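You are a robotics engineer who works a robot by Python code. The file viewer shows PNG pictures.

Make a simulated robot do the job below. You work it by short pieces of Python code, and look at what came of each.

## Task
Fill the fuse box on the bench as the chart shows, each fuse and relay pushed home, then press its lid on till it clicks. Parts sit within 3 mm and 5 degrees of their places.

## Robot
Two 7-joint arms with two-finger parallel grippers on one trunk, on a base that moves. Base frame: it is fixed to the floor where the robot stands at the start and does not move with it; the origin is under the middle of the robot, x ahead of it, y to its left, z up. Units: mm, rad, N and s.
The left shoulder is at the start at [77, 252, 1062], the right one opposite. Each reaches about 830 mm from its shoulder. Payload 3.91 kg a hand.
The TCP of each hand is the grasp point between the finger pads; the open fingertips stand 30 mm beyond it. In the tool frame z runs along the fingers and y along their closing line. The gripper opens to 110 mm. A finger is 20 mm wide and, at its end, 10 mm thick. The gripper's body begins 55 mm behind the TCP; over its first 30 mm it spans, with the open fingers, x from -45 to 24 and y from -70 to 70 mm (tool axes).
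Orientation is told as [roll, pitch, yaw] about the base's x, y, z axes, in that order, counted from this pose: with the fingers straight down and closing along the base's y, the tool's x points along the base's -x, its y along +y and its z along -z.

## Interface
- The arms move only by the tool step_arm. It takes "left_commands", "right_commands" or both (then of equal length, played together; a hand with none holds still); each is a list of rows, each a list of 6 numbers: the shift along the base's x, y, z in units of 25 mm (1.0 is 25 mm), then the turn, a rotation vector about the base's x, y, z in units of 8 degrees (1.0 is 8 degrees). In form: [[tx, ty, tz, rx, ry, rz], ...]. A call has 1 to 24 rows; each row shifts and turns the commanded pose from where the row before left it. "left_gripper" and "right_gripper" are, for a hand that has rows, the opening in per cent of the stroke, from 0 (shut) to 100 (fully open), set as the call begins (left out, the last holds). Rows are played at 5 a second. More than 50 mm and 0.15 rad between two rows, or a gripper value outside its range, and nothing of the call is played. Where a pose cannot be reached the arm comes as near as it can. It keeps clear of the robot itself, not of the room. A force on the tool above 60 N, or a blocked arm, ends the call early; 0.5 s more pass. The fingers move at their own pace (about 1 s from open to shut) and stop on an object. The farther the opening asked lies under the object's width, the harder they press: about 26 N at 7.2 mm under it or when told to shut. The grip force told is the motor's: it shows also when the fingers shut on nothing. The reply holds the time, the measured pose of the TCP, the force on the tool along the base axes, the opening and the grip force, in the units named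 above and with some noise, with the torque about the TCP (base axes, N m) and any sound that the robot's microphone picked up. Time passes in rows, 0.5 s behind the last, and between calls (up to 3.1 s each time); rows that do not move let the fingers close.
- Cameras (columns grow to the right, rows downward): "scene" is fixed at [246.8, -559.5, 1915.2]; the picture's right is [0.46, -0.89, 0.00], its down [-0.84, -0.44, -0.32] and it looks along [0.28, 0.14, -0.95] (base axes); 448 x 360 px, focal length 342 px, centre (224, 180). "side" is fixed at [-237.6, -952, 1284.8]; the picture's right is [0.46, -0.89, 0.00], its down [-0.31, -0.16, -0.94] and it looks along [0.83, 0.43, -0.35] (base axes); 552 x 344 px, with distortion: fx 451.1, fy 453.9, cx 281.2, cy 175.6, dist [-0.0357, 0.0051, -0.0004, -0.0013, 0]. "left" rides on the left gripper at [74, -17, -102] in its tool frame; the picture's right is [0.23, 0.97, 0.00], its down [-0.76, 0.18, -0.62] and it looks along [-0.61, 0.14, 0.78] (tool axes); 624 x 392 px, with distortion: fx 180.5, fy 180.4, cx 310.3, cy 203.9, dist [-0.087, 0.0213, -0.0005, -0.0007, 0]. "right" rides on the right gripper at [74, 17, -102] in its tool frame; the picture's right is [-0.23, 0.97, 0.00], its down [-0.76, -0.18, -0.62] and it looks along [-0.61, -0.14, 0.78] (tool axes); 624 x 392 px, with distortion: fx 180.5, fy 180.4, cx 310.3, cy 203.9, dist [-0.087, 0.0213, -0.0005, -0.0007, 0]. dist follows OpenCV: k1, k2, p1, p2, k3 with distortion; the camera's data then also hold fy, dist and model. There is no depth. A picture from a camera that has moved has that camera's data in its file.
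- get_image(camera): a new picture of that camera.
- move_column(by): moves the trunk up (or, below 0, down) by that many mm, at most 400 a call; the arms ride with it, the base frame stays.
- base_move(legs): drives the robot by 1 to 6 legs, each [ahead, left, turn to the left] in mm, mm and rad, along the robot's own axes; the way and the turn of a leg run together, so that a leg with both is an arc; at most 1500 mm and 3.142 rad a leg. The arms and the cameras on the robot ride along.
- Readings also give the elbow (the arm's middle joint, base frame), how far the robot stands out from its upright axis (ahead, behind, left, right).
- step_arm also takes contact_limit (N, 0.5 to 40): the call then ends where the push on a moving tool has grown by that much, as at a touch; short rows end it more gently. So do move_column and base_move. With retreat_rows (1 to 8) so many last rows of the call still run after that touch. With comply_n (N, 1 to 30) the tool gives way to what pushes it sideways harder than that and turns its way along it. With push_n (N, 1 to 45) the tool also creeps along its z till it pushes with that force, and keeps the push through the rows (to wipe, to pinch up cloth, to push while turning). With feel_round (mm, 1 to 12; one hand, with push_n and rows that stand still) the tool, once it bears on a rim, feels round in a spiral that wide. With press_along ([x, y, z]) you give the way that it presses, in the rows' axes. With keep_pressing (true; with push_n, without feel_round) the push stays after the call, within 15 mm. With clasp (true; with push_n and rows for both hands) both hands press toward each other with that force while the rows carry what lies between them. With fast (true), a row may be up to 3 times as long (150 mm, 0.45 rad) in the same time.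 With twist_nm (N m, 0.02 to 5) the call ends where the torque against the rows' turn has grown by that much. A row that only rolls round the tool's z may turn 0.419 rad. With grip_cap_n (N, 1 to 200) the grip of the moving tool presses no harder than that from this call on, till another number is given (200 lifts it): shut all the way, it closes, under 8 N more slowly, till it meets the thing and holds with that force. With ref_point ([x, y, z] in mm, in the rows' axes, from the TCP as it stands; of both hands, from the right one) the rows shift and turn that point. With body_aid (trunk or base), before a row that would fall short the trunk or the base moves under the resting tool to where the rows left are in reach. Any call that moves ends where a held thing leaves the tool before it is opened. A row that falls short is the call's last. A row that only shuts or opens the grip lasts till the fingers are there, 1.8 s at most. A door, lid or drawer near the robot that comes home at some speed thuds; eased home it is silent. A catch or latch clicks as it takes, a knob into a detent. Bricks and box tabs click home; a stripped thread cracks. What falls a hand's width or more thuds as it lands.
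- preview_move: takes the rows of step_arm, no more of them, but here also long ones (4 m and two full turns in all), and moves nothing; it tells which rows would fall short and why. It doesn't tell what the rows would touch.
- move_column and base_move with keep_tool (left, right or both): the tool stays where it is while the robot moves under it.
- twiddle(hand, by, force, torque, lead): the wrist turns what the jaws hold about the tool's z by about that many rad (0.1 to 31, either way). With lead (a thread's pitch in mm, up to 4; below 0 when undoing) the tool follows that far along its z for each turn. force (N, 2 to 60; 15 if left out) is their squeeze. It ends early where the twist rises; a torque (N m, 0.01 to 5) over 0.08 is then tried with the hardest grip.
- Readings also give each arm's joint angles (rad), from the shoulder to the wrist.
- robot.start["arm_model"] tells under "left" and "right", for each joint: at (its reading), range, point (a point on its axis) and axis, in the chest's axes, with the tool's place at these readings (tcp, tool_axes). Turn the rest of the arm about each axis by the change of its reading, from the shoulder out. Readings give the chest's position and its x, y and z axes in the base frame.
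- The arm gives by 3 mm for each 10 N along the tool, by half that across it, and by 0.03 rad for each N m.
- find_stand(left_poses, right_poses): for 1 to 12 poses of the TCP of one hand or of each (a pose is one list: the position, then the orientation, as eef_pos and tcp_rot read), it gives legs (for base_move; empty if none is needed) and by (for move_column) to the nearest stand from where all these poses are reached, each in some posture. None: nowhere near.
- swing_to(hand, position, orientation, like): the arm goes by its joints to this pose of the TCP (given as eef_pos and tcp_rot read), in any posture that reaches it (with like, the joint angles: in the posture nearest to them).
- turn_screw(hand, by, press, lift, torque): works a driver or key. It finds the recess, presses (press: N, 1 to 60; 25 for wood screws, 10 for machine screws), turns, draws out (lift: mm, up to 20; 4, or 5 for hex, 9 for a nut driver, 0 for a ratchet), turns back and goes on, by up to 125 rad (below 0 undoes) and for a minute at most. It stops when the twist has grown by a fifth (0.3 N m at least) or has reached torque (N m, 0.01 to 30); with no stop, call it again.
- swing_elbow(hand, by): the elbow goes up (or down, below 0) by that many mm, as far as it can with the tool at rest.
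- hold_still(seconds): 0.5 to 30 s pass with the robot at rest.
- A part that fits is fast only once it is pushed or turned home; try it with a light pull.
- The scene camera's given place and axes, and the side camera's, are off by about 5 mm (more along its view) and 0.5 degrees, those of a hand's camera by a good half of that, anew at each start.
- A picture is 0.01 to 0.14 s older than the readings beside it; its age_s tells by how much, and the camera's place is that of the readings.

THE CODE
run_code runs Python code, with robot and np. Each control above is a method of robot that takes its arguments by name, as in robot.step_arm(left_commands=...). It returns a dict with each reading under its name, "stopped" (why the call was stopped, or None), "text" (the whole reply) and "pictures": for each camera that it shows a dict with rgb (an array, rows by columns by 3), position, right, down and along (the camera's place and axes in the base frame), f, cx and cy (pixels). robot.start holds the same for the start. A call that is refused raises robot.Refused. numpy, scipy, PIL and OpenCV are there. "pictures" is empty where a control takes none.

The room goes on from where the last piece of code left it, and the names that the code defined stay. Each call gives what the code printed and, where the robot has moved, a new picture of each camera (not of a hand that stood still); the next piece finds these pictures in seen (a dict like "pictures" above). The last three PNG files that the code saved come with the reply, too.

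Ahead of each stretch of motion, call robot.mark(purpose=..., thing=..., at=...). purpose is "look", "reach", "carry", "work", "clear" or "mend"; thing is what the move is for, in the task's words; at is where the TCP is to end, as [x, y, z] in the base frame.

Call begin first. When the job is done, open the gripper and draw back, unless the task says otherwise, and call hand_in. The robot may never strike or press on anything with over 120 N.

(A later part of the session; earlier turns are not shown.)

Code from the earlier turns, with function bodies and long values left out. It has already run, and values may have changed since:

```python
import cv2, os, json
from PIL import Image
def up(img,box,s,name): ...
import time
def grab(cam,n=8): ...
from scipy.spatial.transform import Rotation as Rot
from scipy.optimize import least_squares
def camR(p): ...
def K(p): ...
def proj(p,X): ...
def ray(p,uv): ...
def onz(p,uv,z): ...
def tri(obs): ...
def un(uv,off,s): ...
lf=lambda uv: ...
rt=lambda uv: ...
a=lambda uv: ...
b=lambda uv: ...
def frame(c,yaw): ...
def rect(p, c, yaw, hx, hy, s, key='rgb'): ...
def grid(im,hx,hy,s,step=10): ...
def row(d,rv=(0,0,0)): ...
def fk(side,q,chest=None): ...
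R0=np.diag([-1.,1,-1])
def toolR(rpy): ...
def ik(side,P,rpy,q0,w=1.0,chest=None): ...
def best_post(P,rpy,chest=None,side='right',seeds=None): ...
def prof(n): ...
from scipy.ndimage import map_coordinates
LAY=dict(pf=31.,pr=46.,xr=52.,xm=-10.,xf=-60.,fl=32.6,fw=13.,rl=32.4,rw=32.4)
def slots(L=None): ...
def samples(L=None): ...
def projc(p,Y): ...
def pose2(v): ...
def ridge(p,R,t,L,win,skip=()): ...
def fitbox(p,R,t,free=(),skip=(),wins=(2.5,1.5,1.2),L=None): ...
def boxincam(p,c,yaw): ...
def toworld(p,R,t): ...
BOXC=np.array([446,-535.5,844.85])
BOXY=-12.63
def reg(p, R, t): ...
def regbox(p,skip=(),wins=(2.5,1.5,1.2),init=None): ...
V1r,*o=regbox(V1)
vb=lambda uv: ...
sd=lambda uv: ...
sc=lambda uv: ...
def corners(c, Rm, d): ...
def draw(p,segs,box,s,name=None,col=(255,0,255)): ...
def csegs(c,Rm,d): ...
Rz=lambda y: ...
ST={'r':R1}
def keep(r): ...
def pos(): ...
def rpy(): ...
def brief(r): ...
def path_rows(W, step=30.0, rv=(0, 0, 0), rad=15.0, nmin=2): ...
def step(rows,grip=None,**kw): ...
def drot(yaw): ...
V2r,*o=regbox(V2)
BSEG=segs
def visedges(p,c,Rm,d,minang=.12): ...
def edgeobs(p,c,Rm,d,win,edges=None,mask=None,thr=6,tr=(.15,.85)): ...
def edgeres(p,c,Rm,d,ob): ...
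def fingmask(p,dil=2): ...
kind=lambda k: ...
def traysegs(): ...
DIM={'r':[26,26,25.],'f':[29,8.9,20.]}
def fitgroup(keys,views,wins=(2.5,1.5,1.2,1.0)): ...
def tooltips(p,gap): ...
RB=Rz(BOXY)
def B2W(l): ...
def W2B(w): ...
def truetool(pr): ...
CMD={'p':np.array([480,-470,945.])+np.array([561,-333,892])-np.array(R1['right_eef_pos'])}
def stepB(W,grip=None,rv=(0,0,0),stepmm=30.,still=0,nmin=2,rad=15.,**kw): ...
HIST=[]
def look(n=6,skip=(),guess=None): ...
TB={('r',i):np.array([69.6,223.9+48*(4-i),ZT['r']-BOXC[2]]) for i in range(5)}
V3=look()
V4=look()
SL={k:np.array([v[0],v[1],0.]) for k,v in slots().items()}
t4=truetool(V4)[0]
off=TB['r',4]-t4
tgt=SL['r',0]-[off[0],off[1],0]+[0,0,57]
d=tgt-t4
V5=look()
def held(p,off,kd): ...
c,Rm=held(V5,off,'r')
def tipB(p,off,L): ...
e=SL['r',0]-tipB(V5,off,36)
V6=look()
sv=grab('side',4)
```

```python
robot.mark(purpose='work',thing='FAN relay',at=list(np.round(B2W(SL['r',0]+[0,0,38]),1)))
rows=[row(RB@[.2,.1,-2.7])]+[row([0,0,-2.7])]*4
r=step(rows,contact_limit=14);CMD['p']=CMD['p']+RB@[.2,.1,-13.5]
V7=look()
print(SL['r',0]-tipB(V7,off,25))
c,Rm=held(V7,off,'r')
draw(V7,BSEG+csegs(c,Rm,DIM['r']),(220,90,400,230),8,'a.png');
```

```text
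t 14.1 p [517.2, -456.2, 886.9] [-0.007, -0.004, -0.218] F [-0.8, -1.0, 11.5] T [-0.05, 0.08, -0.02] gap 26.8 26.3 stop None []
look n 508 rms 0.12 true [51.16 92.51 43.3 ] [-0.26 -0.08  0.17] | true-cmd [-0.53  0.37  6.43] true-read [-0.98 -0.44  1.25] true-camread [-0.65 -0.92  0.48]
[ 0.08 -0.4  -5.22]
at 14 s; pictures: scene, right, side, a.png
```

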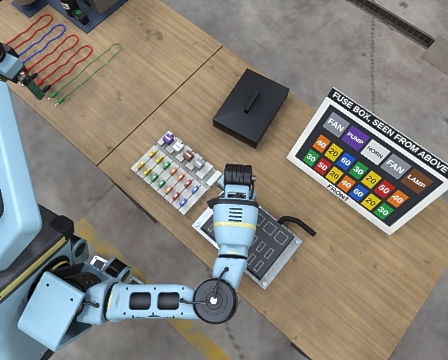

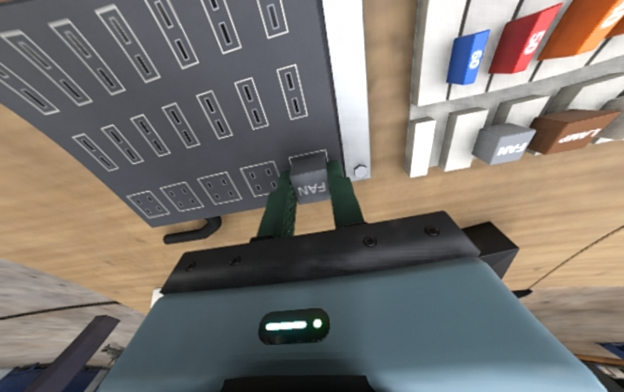

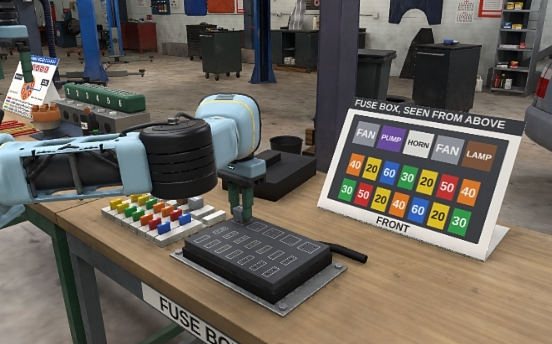

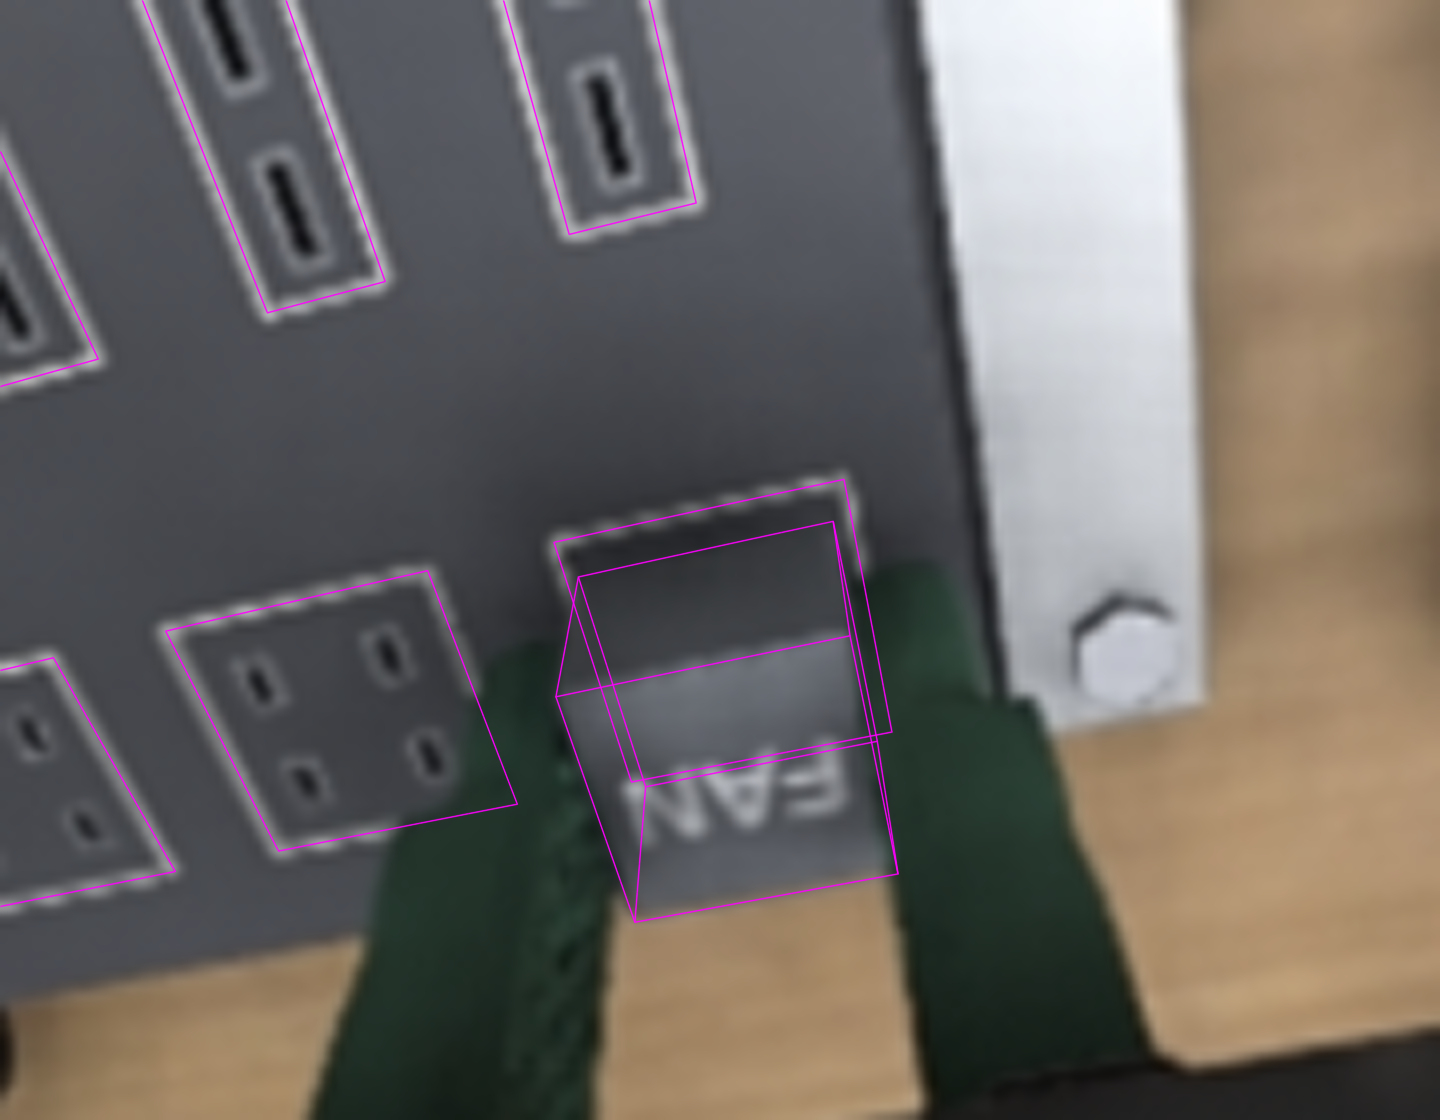

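```python
r=step([row([0,0,-2.4])]*5,contact_limit=20);CMD['p']=CMD['p']+[0,0,-12]
V8=look()
print(SL['r',0]-tipB(V8,off,25))
c,Rm=held(V8,off,'r')
draw(V8,BSEG+csegs(c,Rm,DIM['r']),(220,90,400,230),8,'a.png');
sv=grab('side',4);up(sv['rgb'],(200,170,290,250),10,'b.png')
```

```text
t 15.4 p [516.7, -457.2, 883.5] [-0.003, -0.008, -0.218] F [-1.9, -4.2, 24.9] T [-0.09, 0.12, -0.03] gap 26.8 25.9 stop None ['heard: snap']
look n 499 rms 0.14 true [51.13 92.25 38.75] [-0.08 -0.28  0.1 ] | true-cmd [-0.56  0.1  13.88] true-read [-0.74  0.38  0.1 ] true-camread [-2.07 -0.24  0.41]
[-0.03 -0.26 -0.67]
at 15 s; pictures: scene, right, side, a.png, b.png
```

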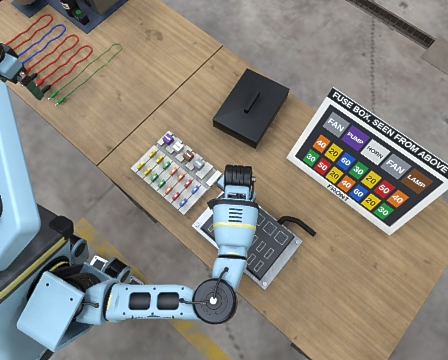

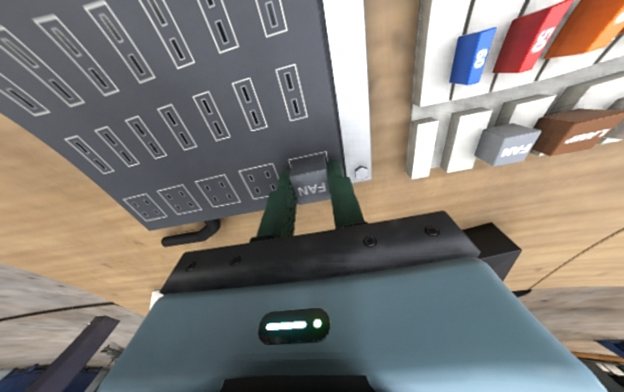

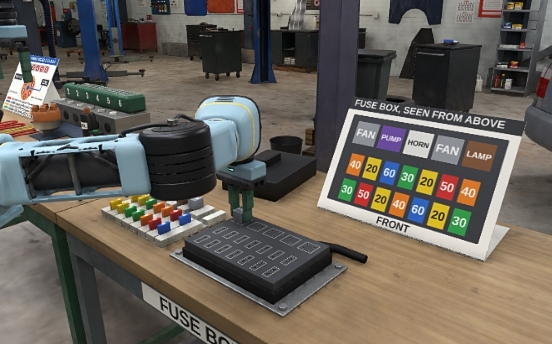

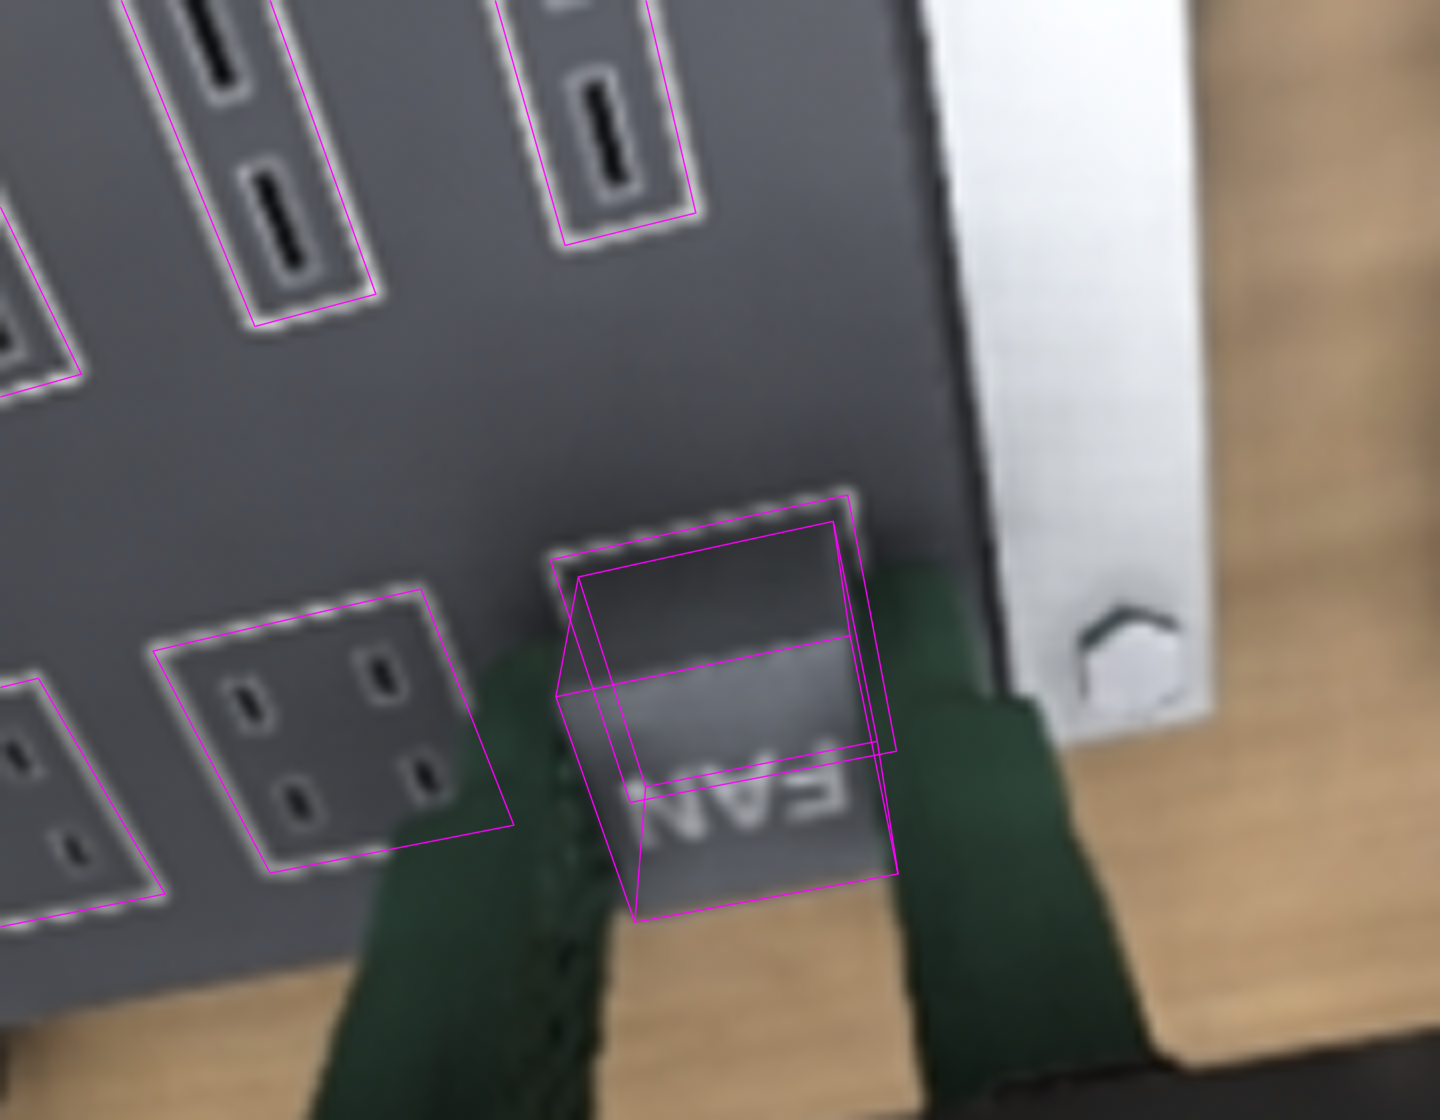

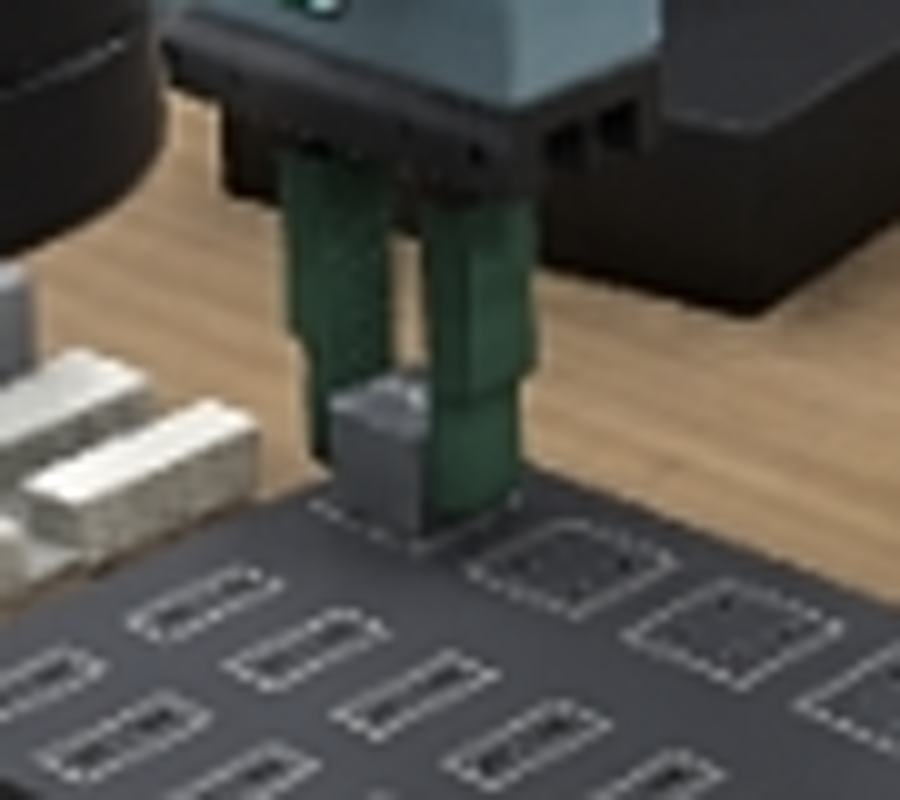

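```python
r=step([row([0,0,7]),row([0,0,6]),row([0,0,2.3])]);CMD['p']=CMD['p']+[0,0,15.3]
V9=look()
print(SL['r',0]-tipB(V9,off,25))
```

```text
t 16.2 p [516.9, -457.4, 883.5] [-0.003, -0.003, -0.219] F [0.9, 0.8, -4.2] T [0.06, -0.12, -0.04] gap 26.7 25.9 stop None []
look n 499 rms 0.14 true [51.37 92.11 38.78] [ 0.06 -0.04  0.12] | true-cmd [-0.32 -0.04 -1.39] true-read [-0.74  0.4   0.13] true-camread [-1.14 -2.07  0.51]
[-0.11 -0.21 -0.69]
at 16 s; pictures: scene, side
```

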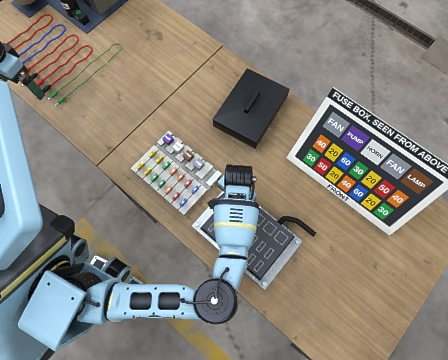

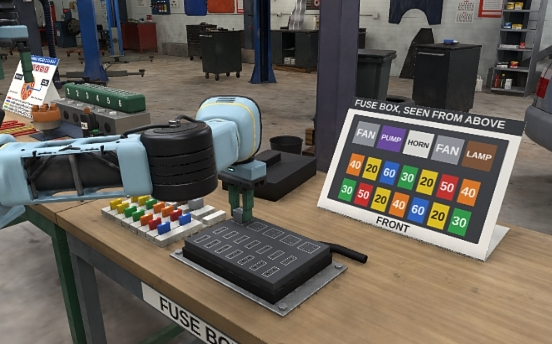

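```python
def bias(pB,sig=50.):
    H=[h for h in HIST if np.linalg.norm(h['F'])<2.0 and h.get('free',True)]
    X=np.array([h['cmd'] for h in H]);E=np.array([h['true']-h['cmd'] for h in H])
    d2=((X-pB)**2).sum(1);w=np.exp(-(d2-d2.min())/2/sig**2);return w@E/w.sum()
def cmdB(): return W2B(CMD['p'])
NAME={}
def reach(k,name,grip,depth,zsafe,release=True):
    tgt=TB[k]+[0,0,30-depth];c=tgt-bias(tgt);d=c-cmdB();h=zsafe-cmdB()[2]
    if release:
        robot.mark(purpose='clear',thing=ST.get('name','part'),at=list(np.round(B2W(cmdB()+[0,0,h]),1)))
        step([[0]*6],grip=grip)
    ST['name']=name
    robot.mark(purpose='reach',thing=name,at=list(np.round(B2W(tgt),1)))
    W=[[0,0,h],[d[0],d[1],h],[d[0],d[1],d[2]+depth+5]]
    rows=path_rows([RB@np.array(w,float) for w in W],step=34,rad=16)+[row([0,0,-(depth+5)*f]) for f in(.5,.33,.17)]
    r=step(rows);CMD['p']=CMD['p']+RB@d;return tgt
tgt=reach(('r',3),'FAN relay',33.5,17,74)
V10=look();print(tgt-truetool(V10)[0])
im=rect(V5,B2W([0,320,-27.6]),BOXY,115,135,5);Image.fromarray(grid(im,115,135,5)).save('a.png')
im=rect(V2r,B2W([0,320,-27.6]),BOXY,115,135,5);Image.fromarray(grid(im,115,135,5)).save('b.png')
```

```text
t 17.0 p [516.6, -457.0, 886.7] [-0.003, -0.003, -0.219] F [-0.2, 0.1, 0.0] T [0.02, 0.01, 0.01] gap 33.9 0.0 stop None []
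t 19.7 p [573.3, -283.4, 856.3] [-0.005, -0.003, -0.219] F [0.8, -0.4, -0.2] T [0.0, 0.01, 0.03] gap 33.9 0.0 stop None []
look n 109 rms 0.16 true [ 69.46 272.25  11.03] [ 0.01 -0.17 -0.  ] | true-cmd [-0.64 -0.65  0.39] true-read [ 0.36 -1.58 -0.42] true-camread [-2.35 -1.92 -0.16]
[ 0.14 -0.35 -0.22]
at 20 s; pictures: scene, right, side, a.png, b.png
```

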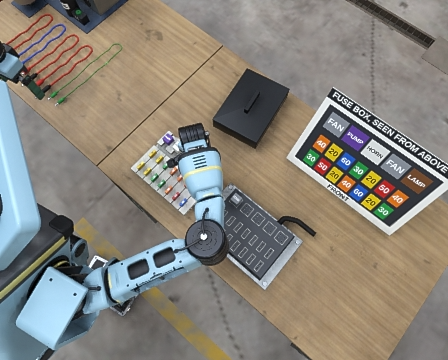

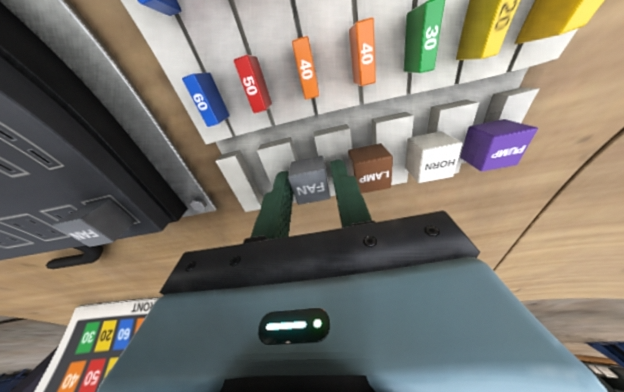

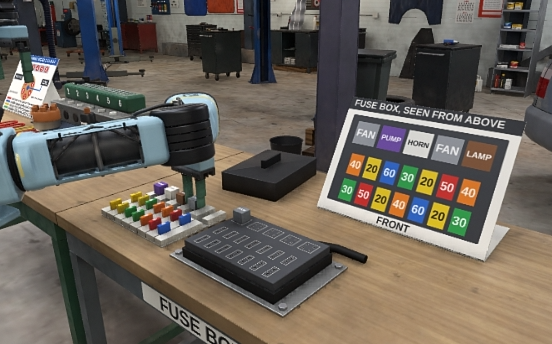

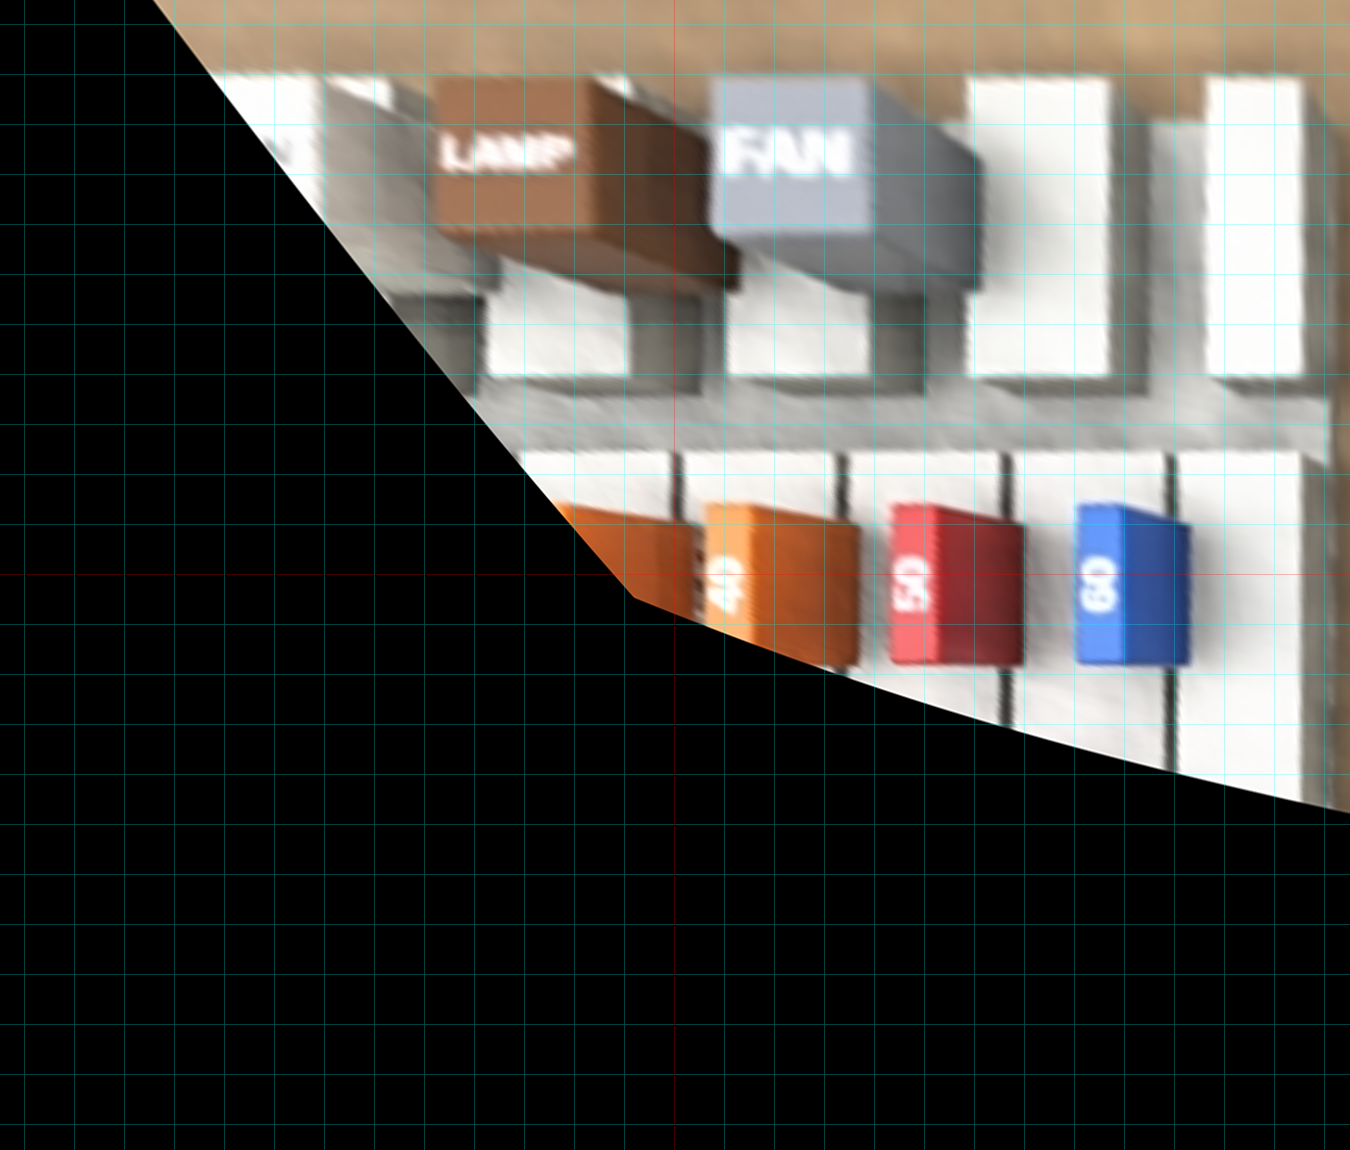

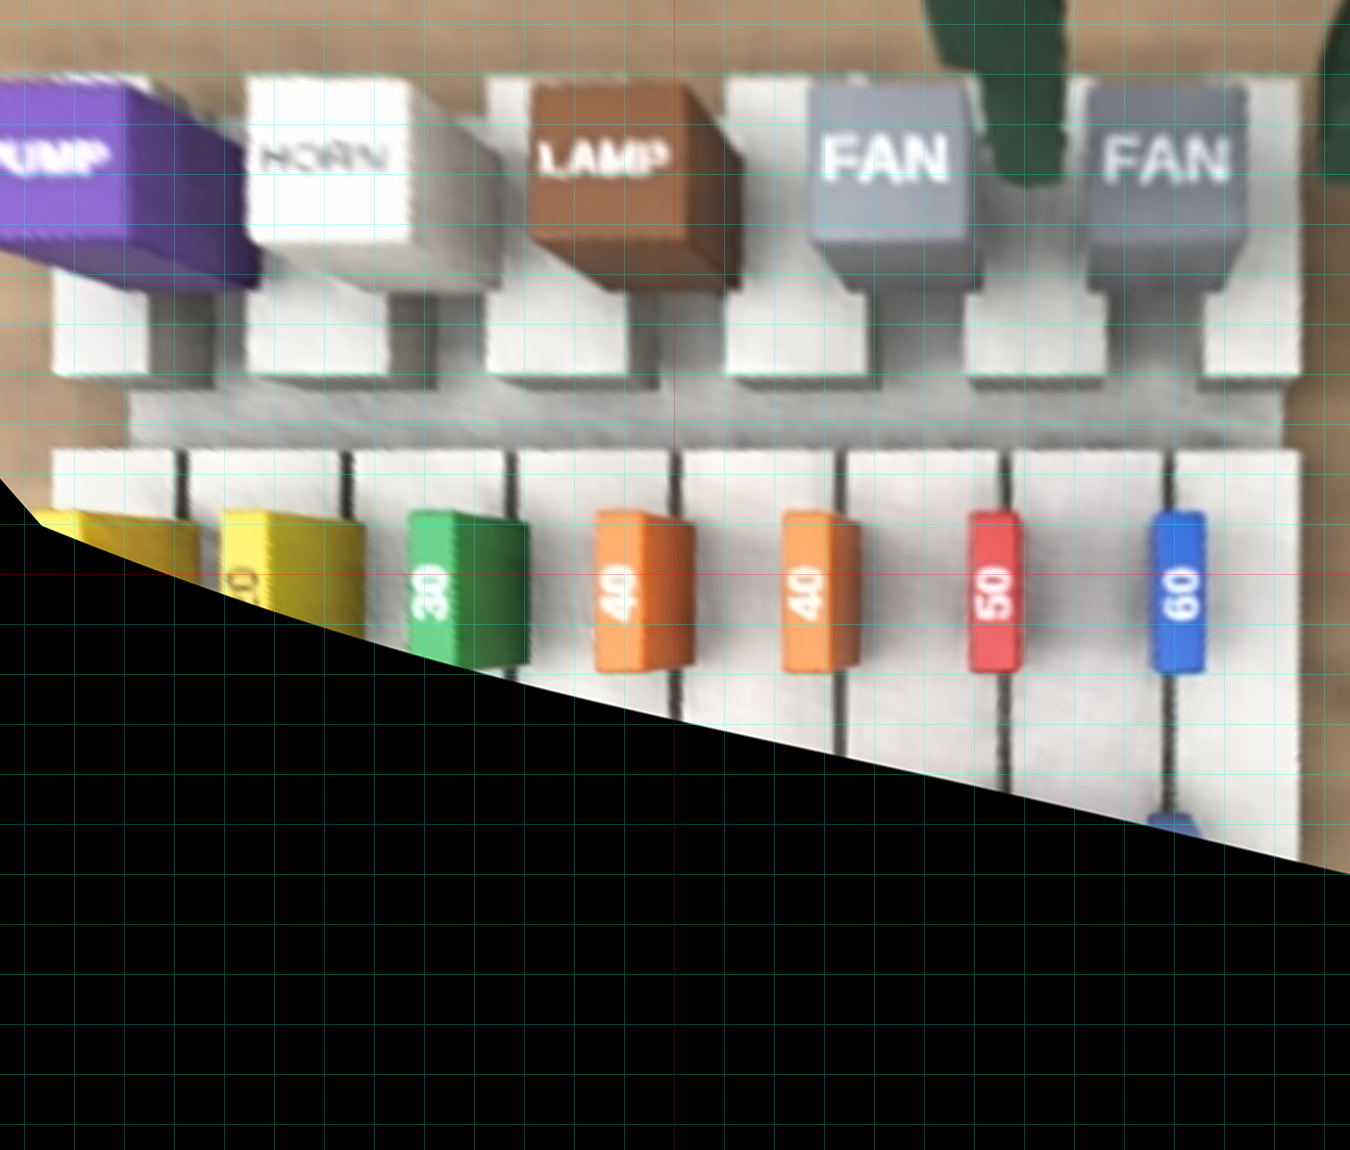

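```python
TP=dict(z=-27.4,yc=320.,hw=125.,xb=24.8,x0=39.7,x1=99.7,g=9.7,xf=-90.3,pf=33.,pr=48.,yaw=0.)
def tray_samples(T=None):
    T=T or TP;P=[];D=[];K_=[]
    def seg(a,b,kd,st=3.,m=2.5):
        a=np.array(a+(0,));b=np.array(b+(0,));n=seg.n.pop(0) if seg.fixed else max(2,int(np.linalg.norm(b-a)/st))
        if not seg.fixed: seg.rec.append(n)
        L=np.linalg.norm(b-a);u=(b-a)/L
        for t in np.linspace(m,L-m,n):P.append(a+u*t);D.append(u);K_.append(kd)
    seg.fixed='TRN' in globals();seg.n=list(TRN) if seg.fixed else [];seg.rec=[]
    ys=[-T['hw']]+[(i-3)*T['pf'] for i in range(7)]+[T['hw']]
    for y in ys[1:-1]:seg((T['xf'],y),(T['xb'],y),-1)
    for y in (ys[0],ys[-1]):seg((T['xf'],y),(T['xb'],y),0)
    for a,b in zip(ys[:-1],ys[1:]):
        seg((T['xb'],a+1.5),(T['xb'],b-1.5),0,2.);seg((T['xf'],a+1.5),(T['xf'],b-1.5),0,2.)
    ye=[-T['hw']]+[(i-2)*T['pr']+s*T['g'] for i in range(5) for s in(-1,1)]+[T['hw']]
    for a,b in zip(ye[::2],ye[1::2]):
        seg((T['x0'],a),(T['x0'],b),0,2.);seg((T['x1'],a),(T['x1'],b),0,2.);seg((T['x0'],a),(T['x1'],a),0);seg((T['x0'],b),(T['x1'],b),0)
    if not seg.fixed: globals()['TRN']=seg.rec
    Ry=Rz(T['yaw']);return np.array(P)@Ry.T+[0,T['yc'],T['z']],np.array(D)@Ry.T,np.array(K_)
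def all_samples(T=None,L=None):
    P,N,ID=samples(L);P2,D2,K2=tray_samples(T)
    return np.vstack([P,P2]),np.vstack([np.cross(N,[0,0,1]),D2]),np.r_[np.ones(len(P),int),K2]
DIM={'r':[27.6,27.6,25.],'f':[28.8,8.7,21.3]}
INTRAY=set(TB)-{('r',4)};INBOX={('r',0):'FAN'}
def blockers(intray,inbox):
    B=[(TB[k],DIM[kind(k)]) for k in intray]+[(SL[k]+[0,0,DIM[kind(k)][2]],DIM[kind(k)]) for k in inbox]
    return [(c-[d[0]/2,d[1]/2,d[2]],c+[d[0]/2,d[1]/2,0]) for c,d in B]
def hit(o,P,lo,hi):
    d=P-o;d[np.abs(d)<1e-9]=1e-9;t0=(lo-o)/d;t1=(hi-o)/d
    tn=np.minimum(t0,t1).max(1);tf=np.maximum(t0,t1).min(1);return (tn<tf)&(tn<1.0)&(tf>0)
BODY=np.zeros((392,624),np.uint8);cv2.fillPoly(BODY,[np.array([(0,391),(150,290),(178,243),(445,204),(500,212),(500,260),(623,391)])],1)
def visible(q,P,intray,inbox,gap,heldk):
    o=W2B(q['position']);ok=np.ones(len(P),bool)
    for lo,hi in blockers(intray,inbox):ok&=~hit(o,P,lo-[2,2,1],hi+[2,2,1.5])
    ok&=~hit(o,P+[0,0,.01],np.array([-84,-120,-45.]),np.array([84,120,-1.]))
    t,a,Rtl=truetool(q);Rm=RB.T@Rtl@R0;Pt=(P-t)@Rm;ot=(o-t)@Rm
    for s in(-1,1):
        y=np.sort([s*(gap/2-1.5),s*(gap/2+14)]);ok&=~hit(ot,Pt,np.array([-12,y[0],-32]),np.array([12,y[1],60]))
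        y=np.sort([s*(gap/2-1.5),s*(gap/2+20)]);ok&=~hit(ot,Pt,np.array([-14,y[0],-11]),np.array([14,y[1],60]))
    if heldk: d=DIM[heldk];ok&=~hit(ot,Pt,np.array([-d[0]/2-3,-d[1]/2-2,-42 if heldk=='r' else -50]),np.array([d[0]/2+3,d[1]/2+2,-10]))
    Y=(P@RB.T+BOXC-q['position'])@camR(q).T;ok&=(Y[:,2]>20)&(np.hypot(Y[:,0],Y[:,1])<2.25*Y[:,2])
    uv=proj(q,P@RB.T+BOXC);ok&=(uv[:,0]>5)&(uv[:,0]<618)&(uv[:,1]>5)&(uv[:,1]<386)
    ii=np.clip(np.nan_to_num(uv).round().astype(int),0,[623,391]);ok&=BODY[ii[:,1],ii[:,0]]==0
    return ok
def observe(q,win,st):
    P,D,Kd=all_samples();vis=visible(q,P,*st);idx=np.where(vis)[0];Pw=P[idx]@RB.T+BOXC
    g=(q['avg'].mean(2)/255)**2.2;g=g*255;g0=q['avg'].mean(2)
    uv=proj(q,Pw);tt=proj(q,Pw+.5*D[idx]@RB.T)-uv;tt/=np.linalg.norm(tt,axis=1,keepdims=True);n=np.c_[-tt[:,1],tt[:,0]]
    s=np.arange(-win-3,win+3.01,.25);pr=0
    for o in(-.6,0,.6):
        Q=uv[:,None]+n[:,None]*s[None,:,None]+tt[:,None]*o;pr=pr+map_coordinates(g0,[Q[...,1],Q[...,0]],order=1,mode='nearest')/3
    out=[]
    for a,i in enumerate(idx):
        y=pr[a]
        if Kd[i]==0:
            y=np.abs(np.gradient(255*(y/255)**2.2))*4;j=12+np.argmax(y[12:-12]);seg=y[j-6:j+7]
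            if seg[6]<10 or seg.max()>seg[6]*1.001:continue
            w=np.clip(seg-.4*seg[6],0,None);x=w@s[j-6:j+7]/w.sum()
        else:
            y=y*Kd[i];hw=8 if Kd[i]>0 else 12;j=12+np.argmax(y[12:-12]);seg=y[j-hw:j+hw+1]
            lo=max(seg[:3].min(),seg[-3:].min());h=seg[hw]-lo
            if h<(12 if Kd[i]>0 else 40) or abs(seg[0]-seg[-1])>.6*h or seg.max()>seg[hw]+(1e-6 if Kd[i]>0 else .1*h):continue
            w=np.clip(seg-lo-.25*h,0,None);x=w@s[j-hw:j+hw+1]/w.sum()
        out.append((i,*(uv[a]+n[a]*x),*n[a]))
    return np.array(out)
def moved(q,v):
    Rc=camR(q)@Rot.from_rotvec(v[:3]).as_matrix();p=dict(q);p.update(position=q['position']+v[3:6],right=Rc[0],down=Rc[1],along=Rc[2]);return p
def resid(q,ob,P): return ((proj(q,P[ob[:,0].astype(int)]@RB.T+BOXC)-ob[:,1:3])*ob[:,3:5]).sum(1)
def register(q,st,wins=(3,2,1.5,1.2)):
    P=all_samples()[0]
    for win in wins:
        ob=observe(q,win,st);s=least_squares(lambda v:resid(moved(q,v),ob,P),np.zeros(6),loss='cauchy',f_scale=.2 if win<2 else .6,x_scale=[.005]*3+[1]*3);q=moved(q,s.x)
    return q,ob,s.fun
ALL=set(TB)
VIEWS=[(V1r,(ALL,{},110,None)),(V2r,(ALL,{},37,None)),(V3,(ALL,{},37,None)),(V5,(INTRAY,{},27,'r')),(V8,(INTRAY,{},27,'r')),(V10,(INTRAY,dict(INBOX),34,None))]
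def bundle(VIEWS,free=('z','yc','hw','xb','x0','x1','g','pf','pr','yaw'),freeL=()):
    obs=[observe(q,1.3,st) for q,st in VIEWS];n=len(VIEWS)
    def f(v):
        T=dict(TP);T.update(zip(free,v[6*n:]));L=dict(LAY);L.update(zip(freeL,v[6*n+len(free):]));P=all_samples(T,L)[0]
        return np.concatenate([resid(moved(q,v[6*i:6*i+6]),ob,P) for i,((q,st),ob) in enumerate(zip(VIEWS,obs))])
    s=least_squares(f,np.r_[np.zeros(6*n),[TP[k] for k in free],[LAY[k] for k in freeL]],loss='cauchy',f_scale=.2,x_scale='jac',max_nfev=25)
    TP.update(zip(free,s.x[6*n:]));LAY.update(zip(freeL,s.x[6*n+len(free):]))
    print({k:round(float(v),2) for k,v in TP.items()},{k:round(float(v),2) for k,v in LAY.items()},np.median(np.abs(s.fun)),[len(o) for o in obs])
    return [(moved(q,s.x[6*i:6*i+6]),st) for i,(q,st) in enumerate(VIEWS)]
t=time.time()
for q,st in VIEWS:print(truetool(q)[:2])
VIEWS=bundle(VIEWS);VIEWS=bundle(VIEWS,freeL=('pr','xr','xf','fl','fw','rl','rw'))
for q,st in VIEWS:print(truetool(q)[:2])
print(time.time()-t)
def showobs(q,ob,res,name,s=2.5):
    im=cv2.resize(q['rgb'][:260],None,fx=s,fy=s,interpolation=cv2.INTER_CUBIC)
    for o,e in zip(ob,res):cv2.circle(im,tuple(np.round((o[1:3]+.5)*s-.5).astype(int).tolist()),1,(0,255,0) if abs(e)<.4 else (255,0,0),-1)
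    Image.fromarray(im).save(name)
q,ob,res=register(*VIEWS[-1]);showobs(q,ob,res,'a.png')
```

```text
(array([ 19.23,  70.95, 100.97]), array([ 0.15,  0.27, -0.5 ]))
(array([ 67.01, 222.16,  46.9 ]), array([0.2 , 0.15, 0.15]))
(array([ 69.61, 223.08,  10.96]), array([0.27, 0.04, 0.15]))
(array([51.98, 93.01, 58.37]), array([-0.23,  0.11,  0.23]))
(array([51.13, 92.25, 38.75]), array([-0.08, -0.28,  0.1 ]))
(array([ 69.46, 272.25,  11.03]), array([ 0.01, -0.17, -0.  ]))
{'z': -28.12, 'yc': 320.05, 'hw': 124.84, 'xb': 24.76, 'x0': 40.1, 'x1': 99.59, 'g': 10.01, 'xf': -90.3, 'pf': 32.99, 'pr': 48.05, 'yaw': -0.05} {'pf': 31.0, 'pr': 46.0, 'xr': 51.9, 'xm': -10.0, 'xf': -59.95, 'fl': 32.5, 'fw': 12.4, 'rl': 31.6, 'rw': 31.6} 0.07023951668578292 [856, 715, 489, 792, 717, 396]
{'z': -28.2, 'yc': 319.79, 'hw': 124.7, 'xb': 24.73, 'x0': 40.07, 'x1': 99.53, 'g': 10.0, 'xf': -90.3, 'pf': 32.95, 'pr': 47.98, 'yaw': -0.04} {'pf': 31.0, 'pr': 46.0, 'xr': 51.89, 'xm': -10.0, 'xf': -59.86, 'fl': 32.49, 'fw': 12.45, 'rl': 31.71, 'rw': 31.66} 0.06693687409809364 [848, 707, 494, 788, 714, 436]
(array([ 19.22,  70.99, 100.85]), array([ 0.11,  0.22, -0.53]))
(array([ 66.86, 222.  ,  46.74]), array([0.18, 0.09, 0.18]))
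(array([ 69.43, 223.04,  10.91]), array([ 0.26, -0.  ,  0.2 ]))
(array([51.99, 92.98, 58.27]), array([-0.26,  0.08,  0.23]))
(array([51.15, 92.2 , 38.68]), array([-0.1 , -0.31,  0.1 ]))
(array([ 69.11, 272.85,  11.18]), array([-0.01, -0.09,  0.06]))
9.343280792236328
at 20 s; pictures: a.png
```

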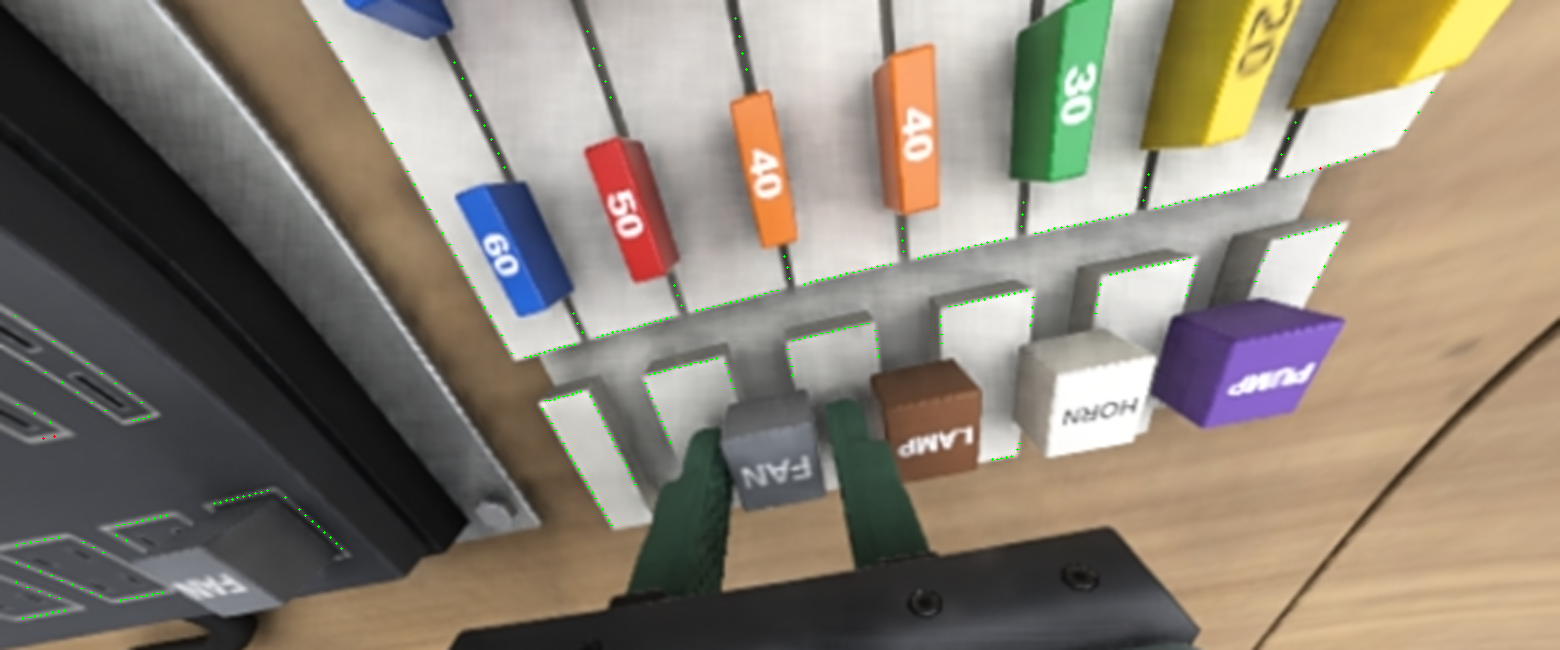

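```python
def lin(q):
    p=dict(q);p['avg']=255*(q['avg']/255)**2.2;return p
def fitparts(keys,VW,wins=(1.5,1.2,1.0),dims=True):
    kd=kind(keys[0]);v=np.r_[TB[keys[0]][2],DIM[kd],np.concatenate([TB[k][:2] for k in keys])]
    C=lambda v,i:B2W([v[4+2*i],v[5+2*i],v[0]])
    for win in wins:
        obs=[]
        for q,st in VW:
            p=lin(q)
            for i,k in enumerate(keys):
                if k not in st[0]:continue
                ob=edgeobs(p,C(v,i),RB,v[1:4],win,thr=3)
                if len(ob)==0:continue
                Cc=corners(C(v,i),RB,v[1:4]);Pp=Cc[ob[:,0].astype(int)]+(Cc[ob[:,1].astype(int)]-Cc[ob[:,0].astype(int)])*ob[:,2:3]
                ok=visible(q,(Pp-BOXC)@RB,set(st[0])-{k},*st[1:]);obs.append((p,i,ob[ok]))
        f=lambda v:np.concatenate([edgeres(p,C(v,i),RB,v[1:4],ob) for p,i,ob in obs])
        s=least_squares(f,v,loss='cauchy',f_scale=.2);v=s.x
    print('z,dims',v[:4],np.median(np.abs(s.fun)),len(s.fun));print(v[4:].reshape(-1,2));return v
v=fitparts([('r',i) for i in range(5)],VIEWS)
v=fitparts([('m',i) for i in range(7)],VIEWS)
v=fitparts([('f',i) for i in (5,6)],VIEWS)
```

```text
z,dims [-2.43 27.08 27.11 25.24] 0.21451343072252593 2810
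[[ 69.88 415.74]
 [ 69.77 367.53]
 [ 69.79 319.7 ]
 [ 69.7  271.67]
 [ 69.67 223.63]]
z,dims [-6.71 28.75  8.16 21.53] 0.2012624471007733 2247
[[ -3.85 418.95]
 [ -3.94 385.81]
 [ -3.9  353.01]
 [ -4.   319.86]
 [ -3.97 286.9 ]
 [ -4.01 254.09]
 [ -4.02 220.97]]
z,dims [-6.15 27.83  7.8  21.74] 0.1246157096224369 150
[[-61.32 253.67]
 [-61.53 220.7 ]]
at 20 s; pictures: none, as the robot has not moved
```

```python
for i in range(5):TB['r',i]=np.array([69.75,223.65+48*(4-i),-2.4])
for i in range(7):TB['m',i]=np.array([-3.97,220.9+33*(6-i),-6.65]);TB['f',i]=np.array([-61.8,220.9+33*(6-i),-6.65])
DIM={'r':[27.2,27.2,25.7],'f':[28.8,8.3,21.5]};PIN={'r':11.5,'f':12.7}
SL={k:np.array([v[0],v[1],0.]) for k,v in slots().items()}
ST['held']=None
def state(): return (set(INTRAY),dict(INBOX),ST['r']['right_finger_gap'],ST['held'])
def look(n=5,free=True,quiet=False):
    p=grab('right',n);q,ob,res=register(p,state(),wins=(3.5,2.5,1.5,1.2))
    t,a,_=truetool(q);HIST.append(dict(true=t,ang=a,cmd=cmdB(),read=W2B(pos()),camread=truetool(p)[0],q=ST['r']['right_joint angles'],F=ST['r']['right_force'],free=free))
    q['nob']=len(ob);q['med']=np.median(np.abs(res));q['ob']=ob;q['res']=res
    print('   look n',len(ob),'med %.2f'%q['med'],'true',t,a,'| true-cmd',t-cmdB(),'true-read',t-W2B(pos()))
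    assert len(ob)>120 and q['med']<.2 and np.abs(t-W2B(pos())).max()<4,'poor registration'
    ST['q']=q;return q
def toolB(q):
    t,a,Rtl=truetool(q);return t,RB.T@Rtl@R0
def measure_held(q,off,kd,zfree=False):
    # shift of the held part along the tool's x against the expected place, from its cross edges
    p=lin(q);t,a,Rtl=truetool(q);Rm=Rtl@R0;x=np.zeros(2)
    E=[(0,1),(2,3),(4,5)]
    for win in(2,1.2):
        C=lambda x:B2W(t)+Rm@(off+[x[0],0,x[1]])
        ob=edgeobs(p,C(x),Rm,DIM[kd],win,edges=E,thr=1.0,tr=(.25,.75))
        per=[np.round(np.median(edgeres(p,C(x*0),Rm,DIM[kd],ob[ob[:,0]==e[0]])),2) if (ob[:,0]==e[0]).any() else None for e in E]
        s=least_squares(lambda y:np.r_[edgeres(p,C(y),Rm,DIM[kd],ob),y[1]*(.01 if zfree else 100)],x,loss='soft_l1',f_scale=.2);x=s.x
    return x,per
def grasp(k,tgt):
    q=ST['q'];e=tgt-truetool(q)[0];kd=kind(k)
    assert np.abs(e).max()<3,e
    e=np.where(np.abs(e)>.45,e,0)*[1,1,0]
    ST['held']=kd;INTRAY.discard(k)
    step([row(RB@e)]+[[0]*6]*(2 if np.any(e) else 0),grip=0);CMD['p']=CMD['p']+RB@e
    q=look(free=False);t,Rm=toolB(q);off=Rm.T@(TB[k]-t)
    print('   off',off,'held dx',measure_held(q,off,kd));off[1]=0;ST['off']=off
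    assert abs(ST['r']['right_finger_gap']-(26.8 if kd=='r' else 7.5))<1.8
    return off
def carry(slot,zsafe,clear=4.):
    kd=ST['held'];off=ST['off'];home=-off[2]+DIM[kd][2]
    tgt=SL[slot]+[-off[0],0,home+PIN[kd]+clear];c=tgt-bias(tgt);d=c-cmdB();h=max(zsafe-cmdB()[2],d[2]+6)
    robot.mark(purpose='carry',thing=ST['name'],at=list(np.round(B2W(SL[slot]+[-off[0],0,home]),1)))
    W=[[0,0,h-16],[d[0],d[1],h-16],[d[0],d[1],d[2]+3-16]]
    rows=[row([0,0,6]),row([0,0,10])]+path_rows([RB@np.array(w,float) for w in W],step=32,rad=20)+[row([0,0,-3])]
    step(rows);CMD['p']=CMD['p']+RB@d
    q=look();print('   held dx',measure_held(q,off,kd))
    return q
def tip(q,L):
    t,Rm=toolB(q);return t+Rm@(ST['off']+[0,0,-L])
def view(q,name='a.png'):
    t,a,Rtl=truetool(q);Rm=Rtl@R0
    sg=csegs(B2W(t)+Rm@ST['off'],Rm,DIM[ST['held']]) if ST['held'] else []
    return draw(q,BSEG+sg,(230,100,390,220),6,name)
ST['q']=VIEWS[-1][0]
off=grasp(('r',3),TB['r',3]+[0,0,13])
q=carry(('r',3),92)
print(SL['r',3]-tip(q,DIM['r'][2]+PIN['r']));view(q);
```

```text
t 20.4 p [573.6, -286.6, 854.5] [-0.003, -0.003, -0.219] F [-0.7, -0.2, -0.5] T [-0.02, -0.02, 0.02] gap 27.1 26.4 stop None []
   look n 452 med 0.07 true [ 69.27 271.11  11.1 ] [ 0.02 -0.1   0.08] | true-cmd [-1.47 -0.59  0.45] true-read [-0.82  0.33  1.45]
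   off [  0.46   0.53 -13.5 ] held dx (array([-0.02,  0.  ]), [np.float64(0.74), np.float64(-0.14), np.float64(-0.36)])
t 23.9 p [485.9, -592.0, 896.8] [-0.005, -0.003, -0.219] F [-0.2, 0.4, -0.3] T [0.0, -0.03, 0.02] gap 27.1 26.6 stop None []
   look n 473 med 0.09 true [ 51.55 -47.17  53.21] [-0.02 -0.13  0.15] | true-cmd [-0.1  -1.12 -0.21] true-read [ 0.26 -0.76  1.26]
   held dx (array([-0.09,  0.  ]), [np.float64(0.61), np.float64(-0.03), np.float64(-0.6)])
[-0.24  1.18 -2.51]
at 24 s; pictures: scene, right, side, a.png
```

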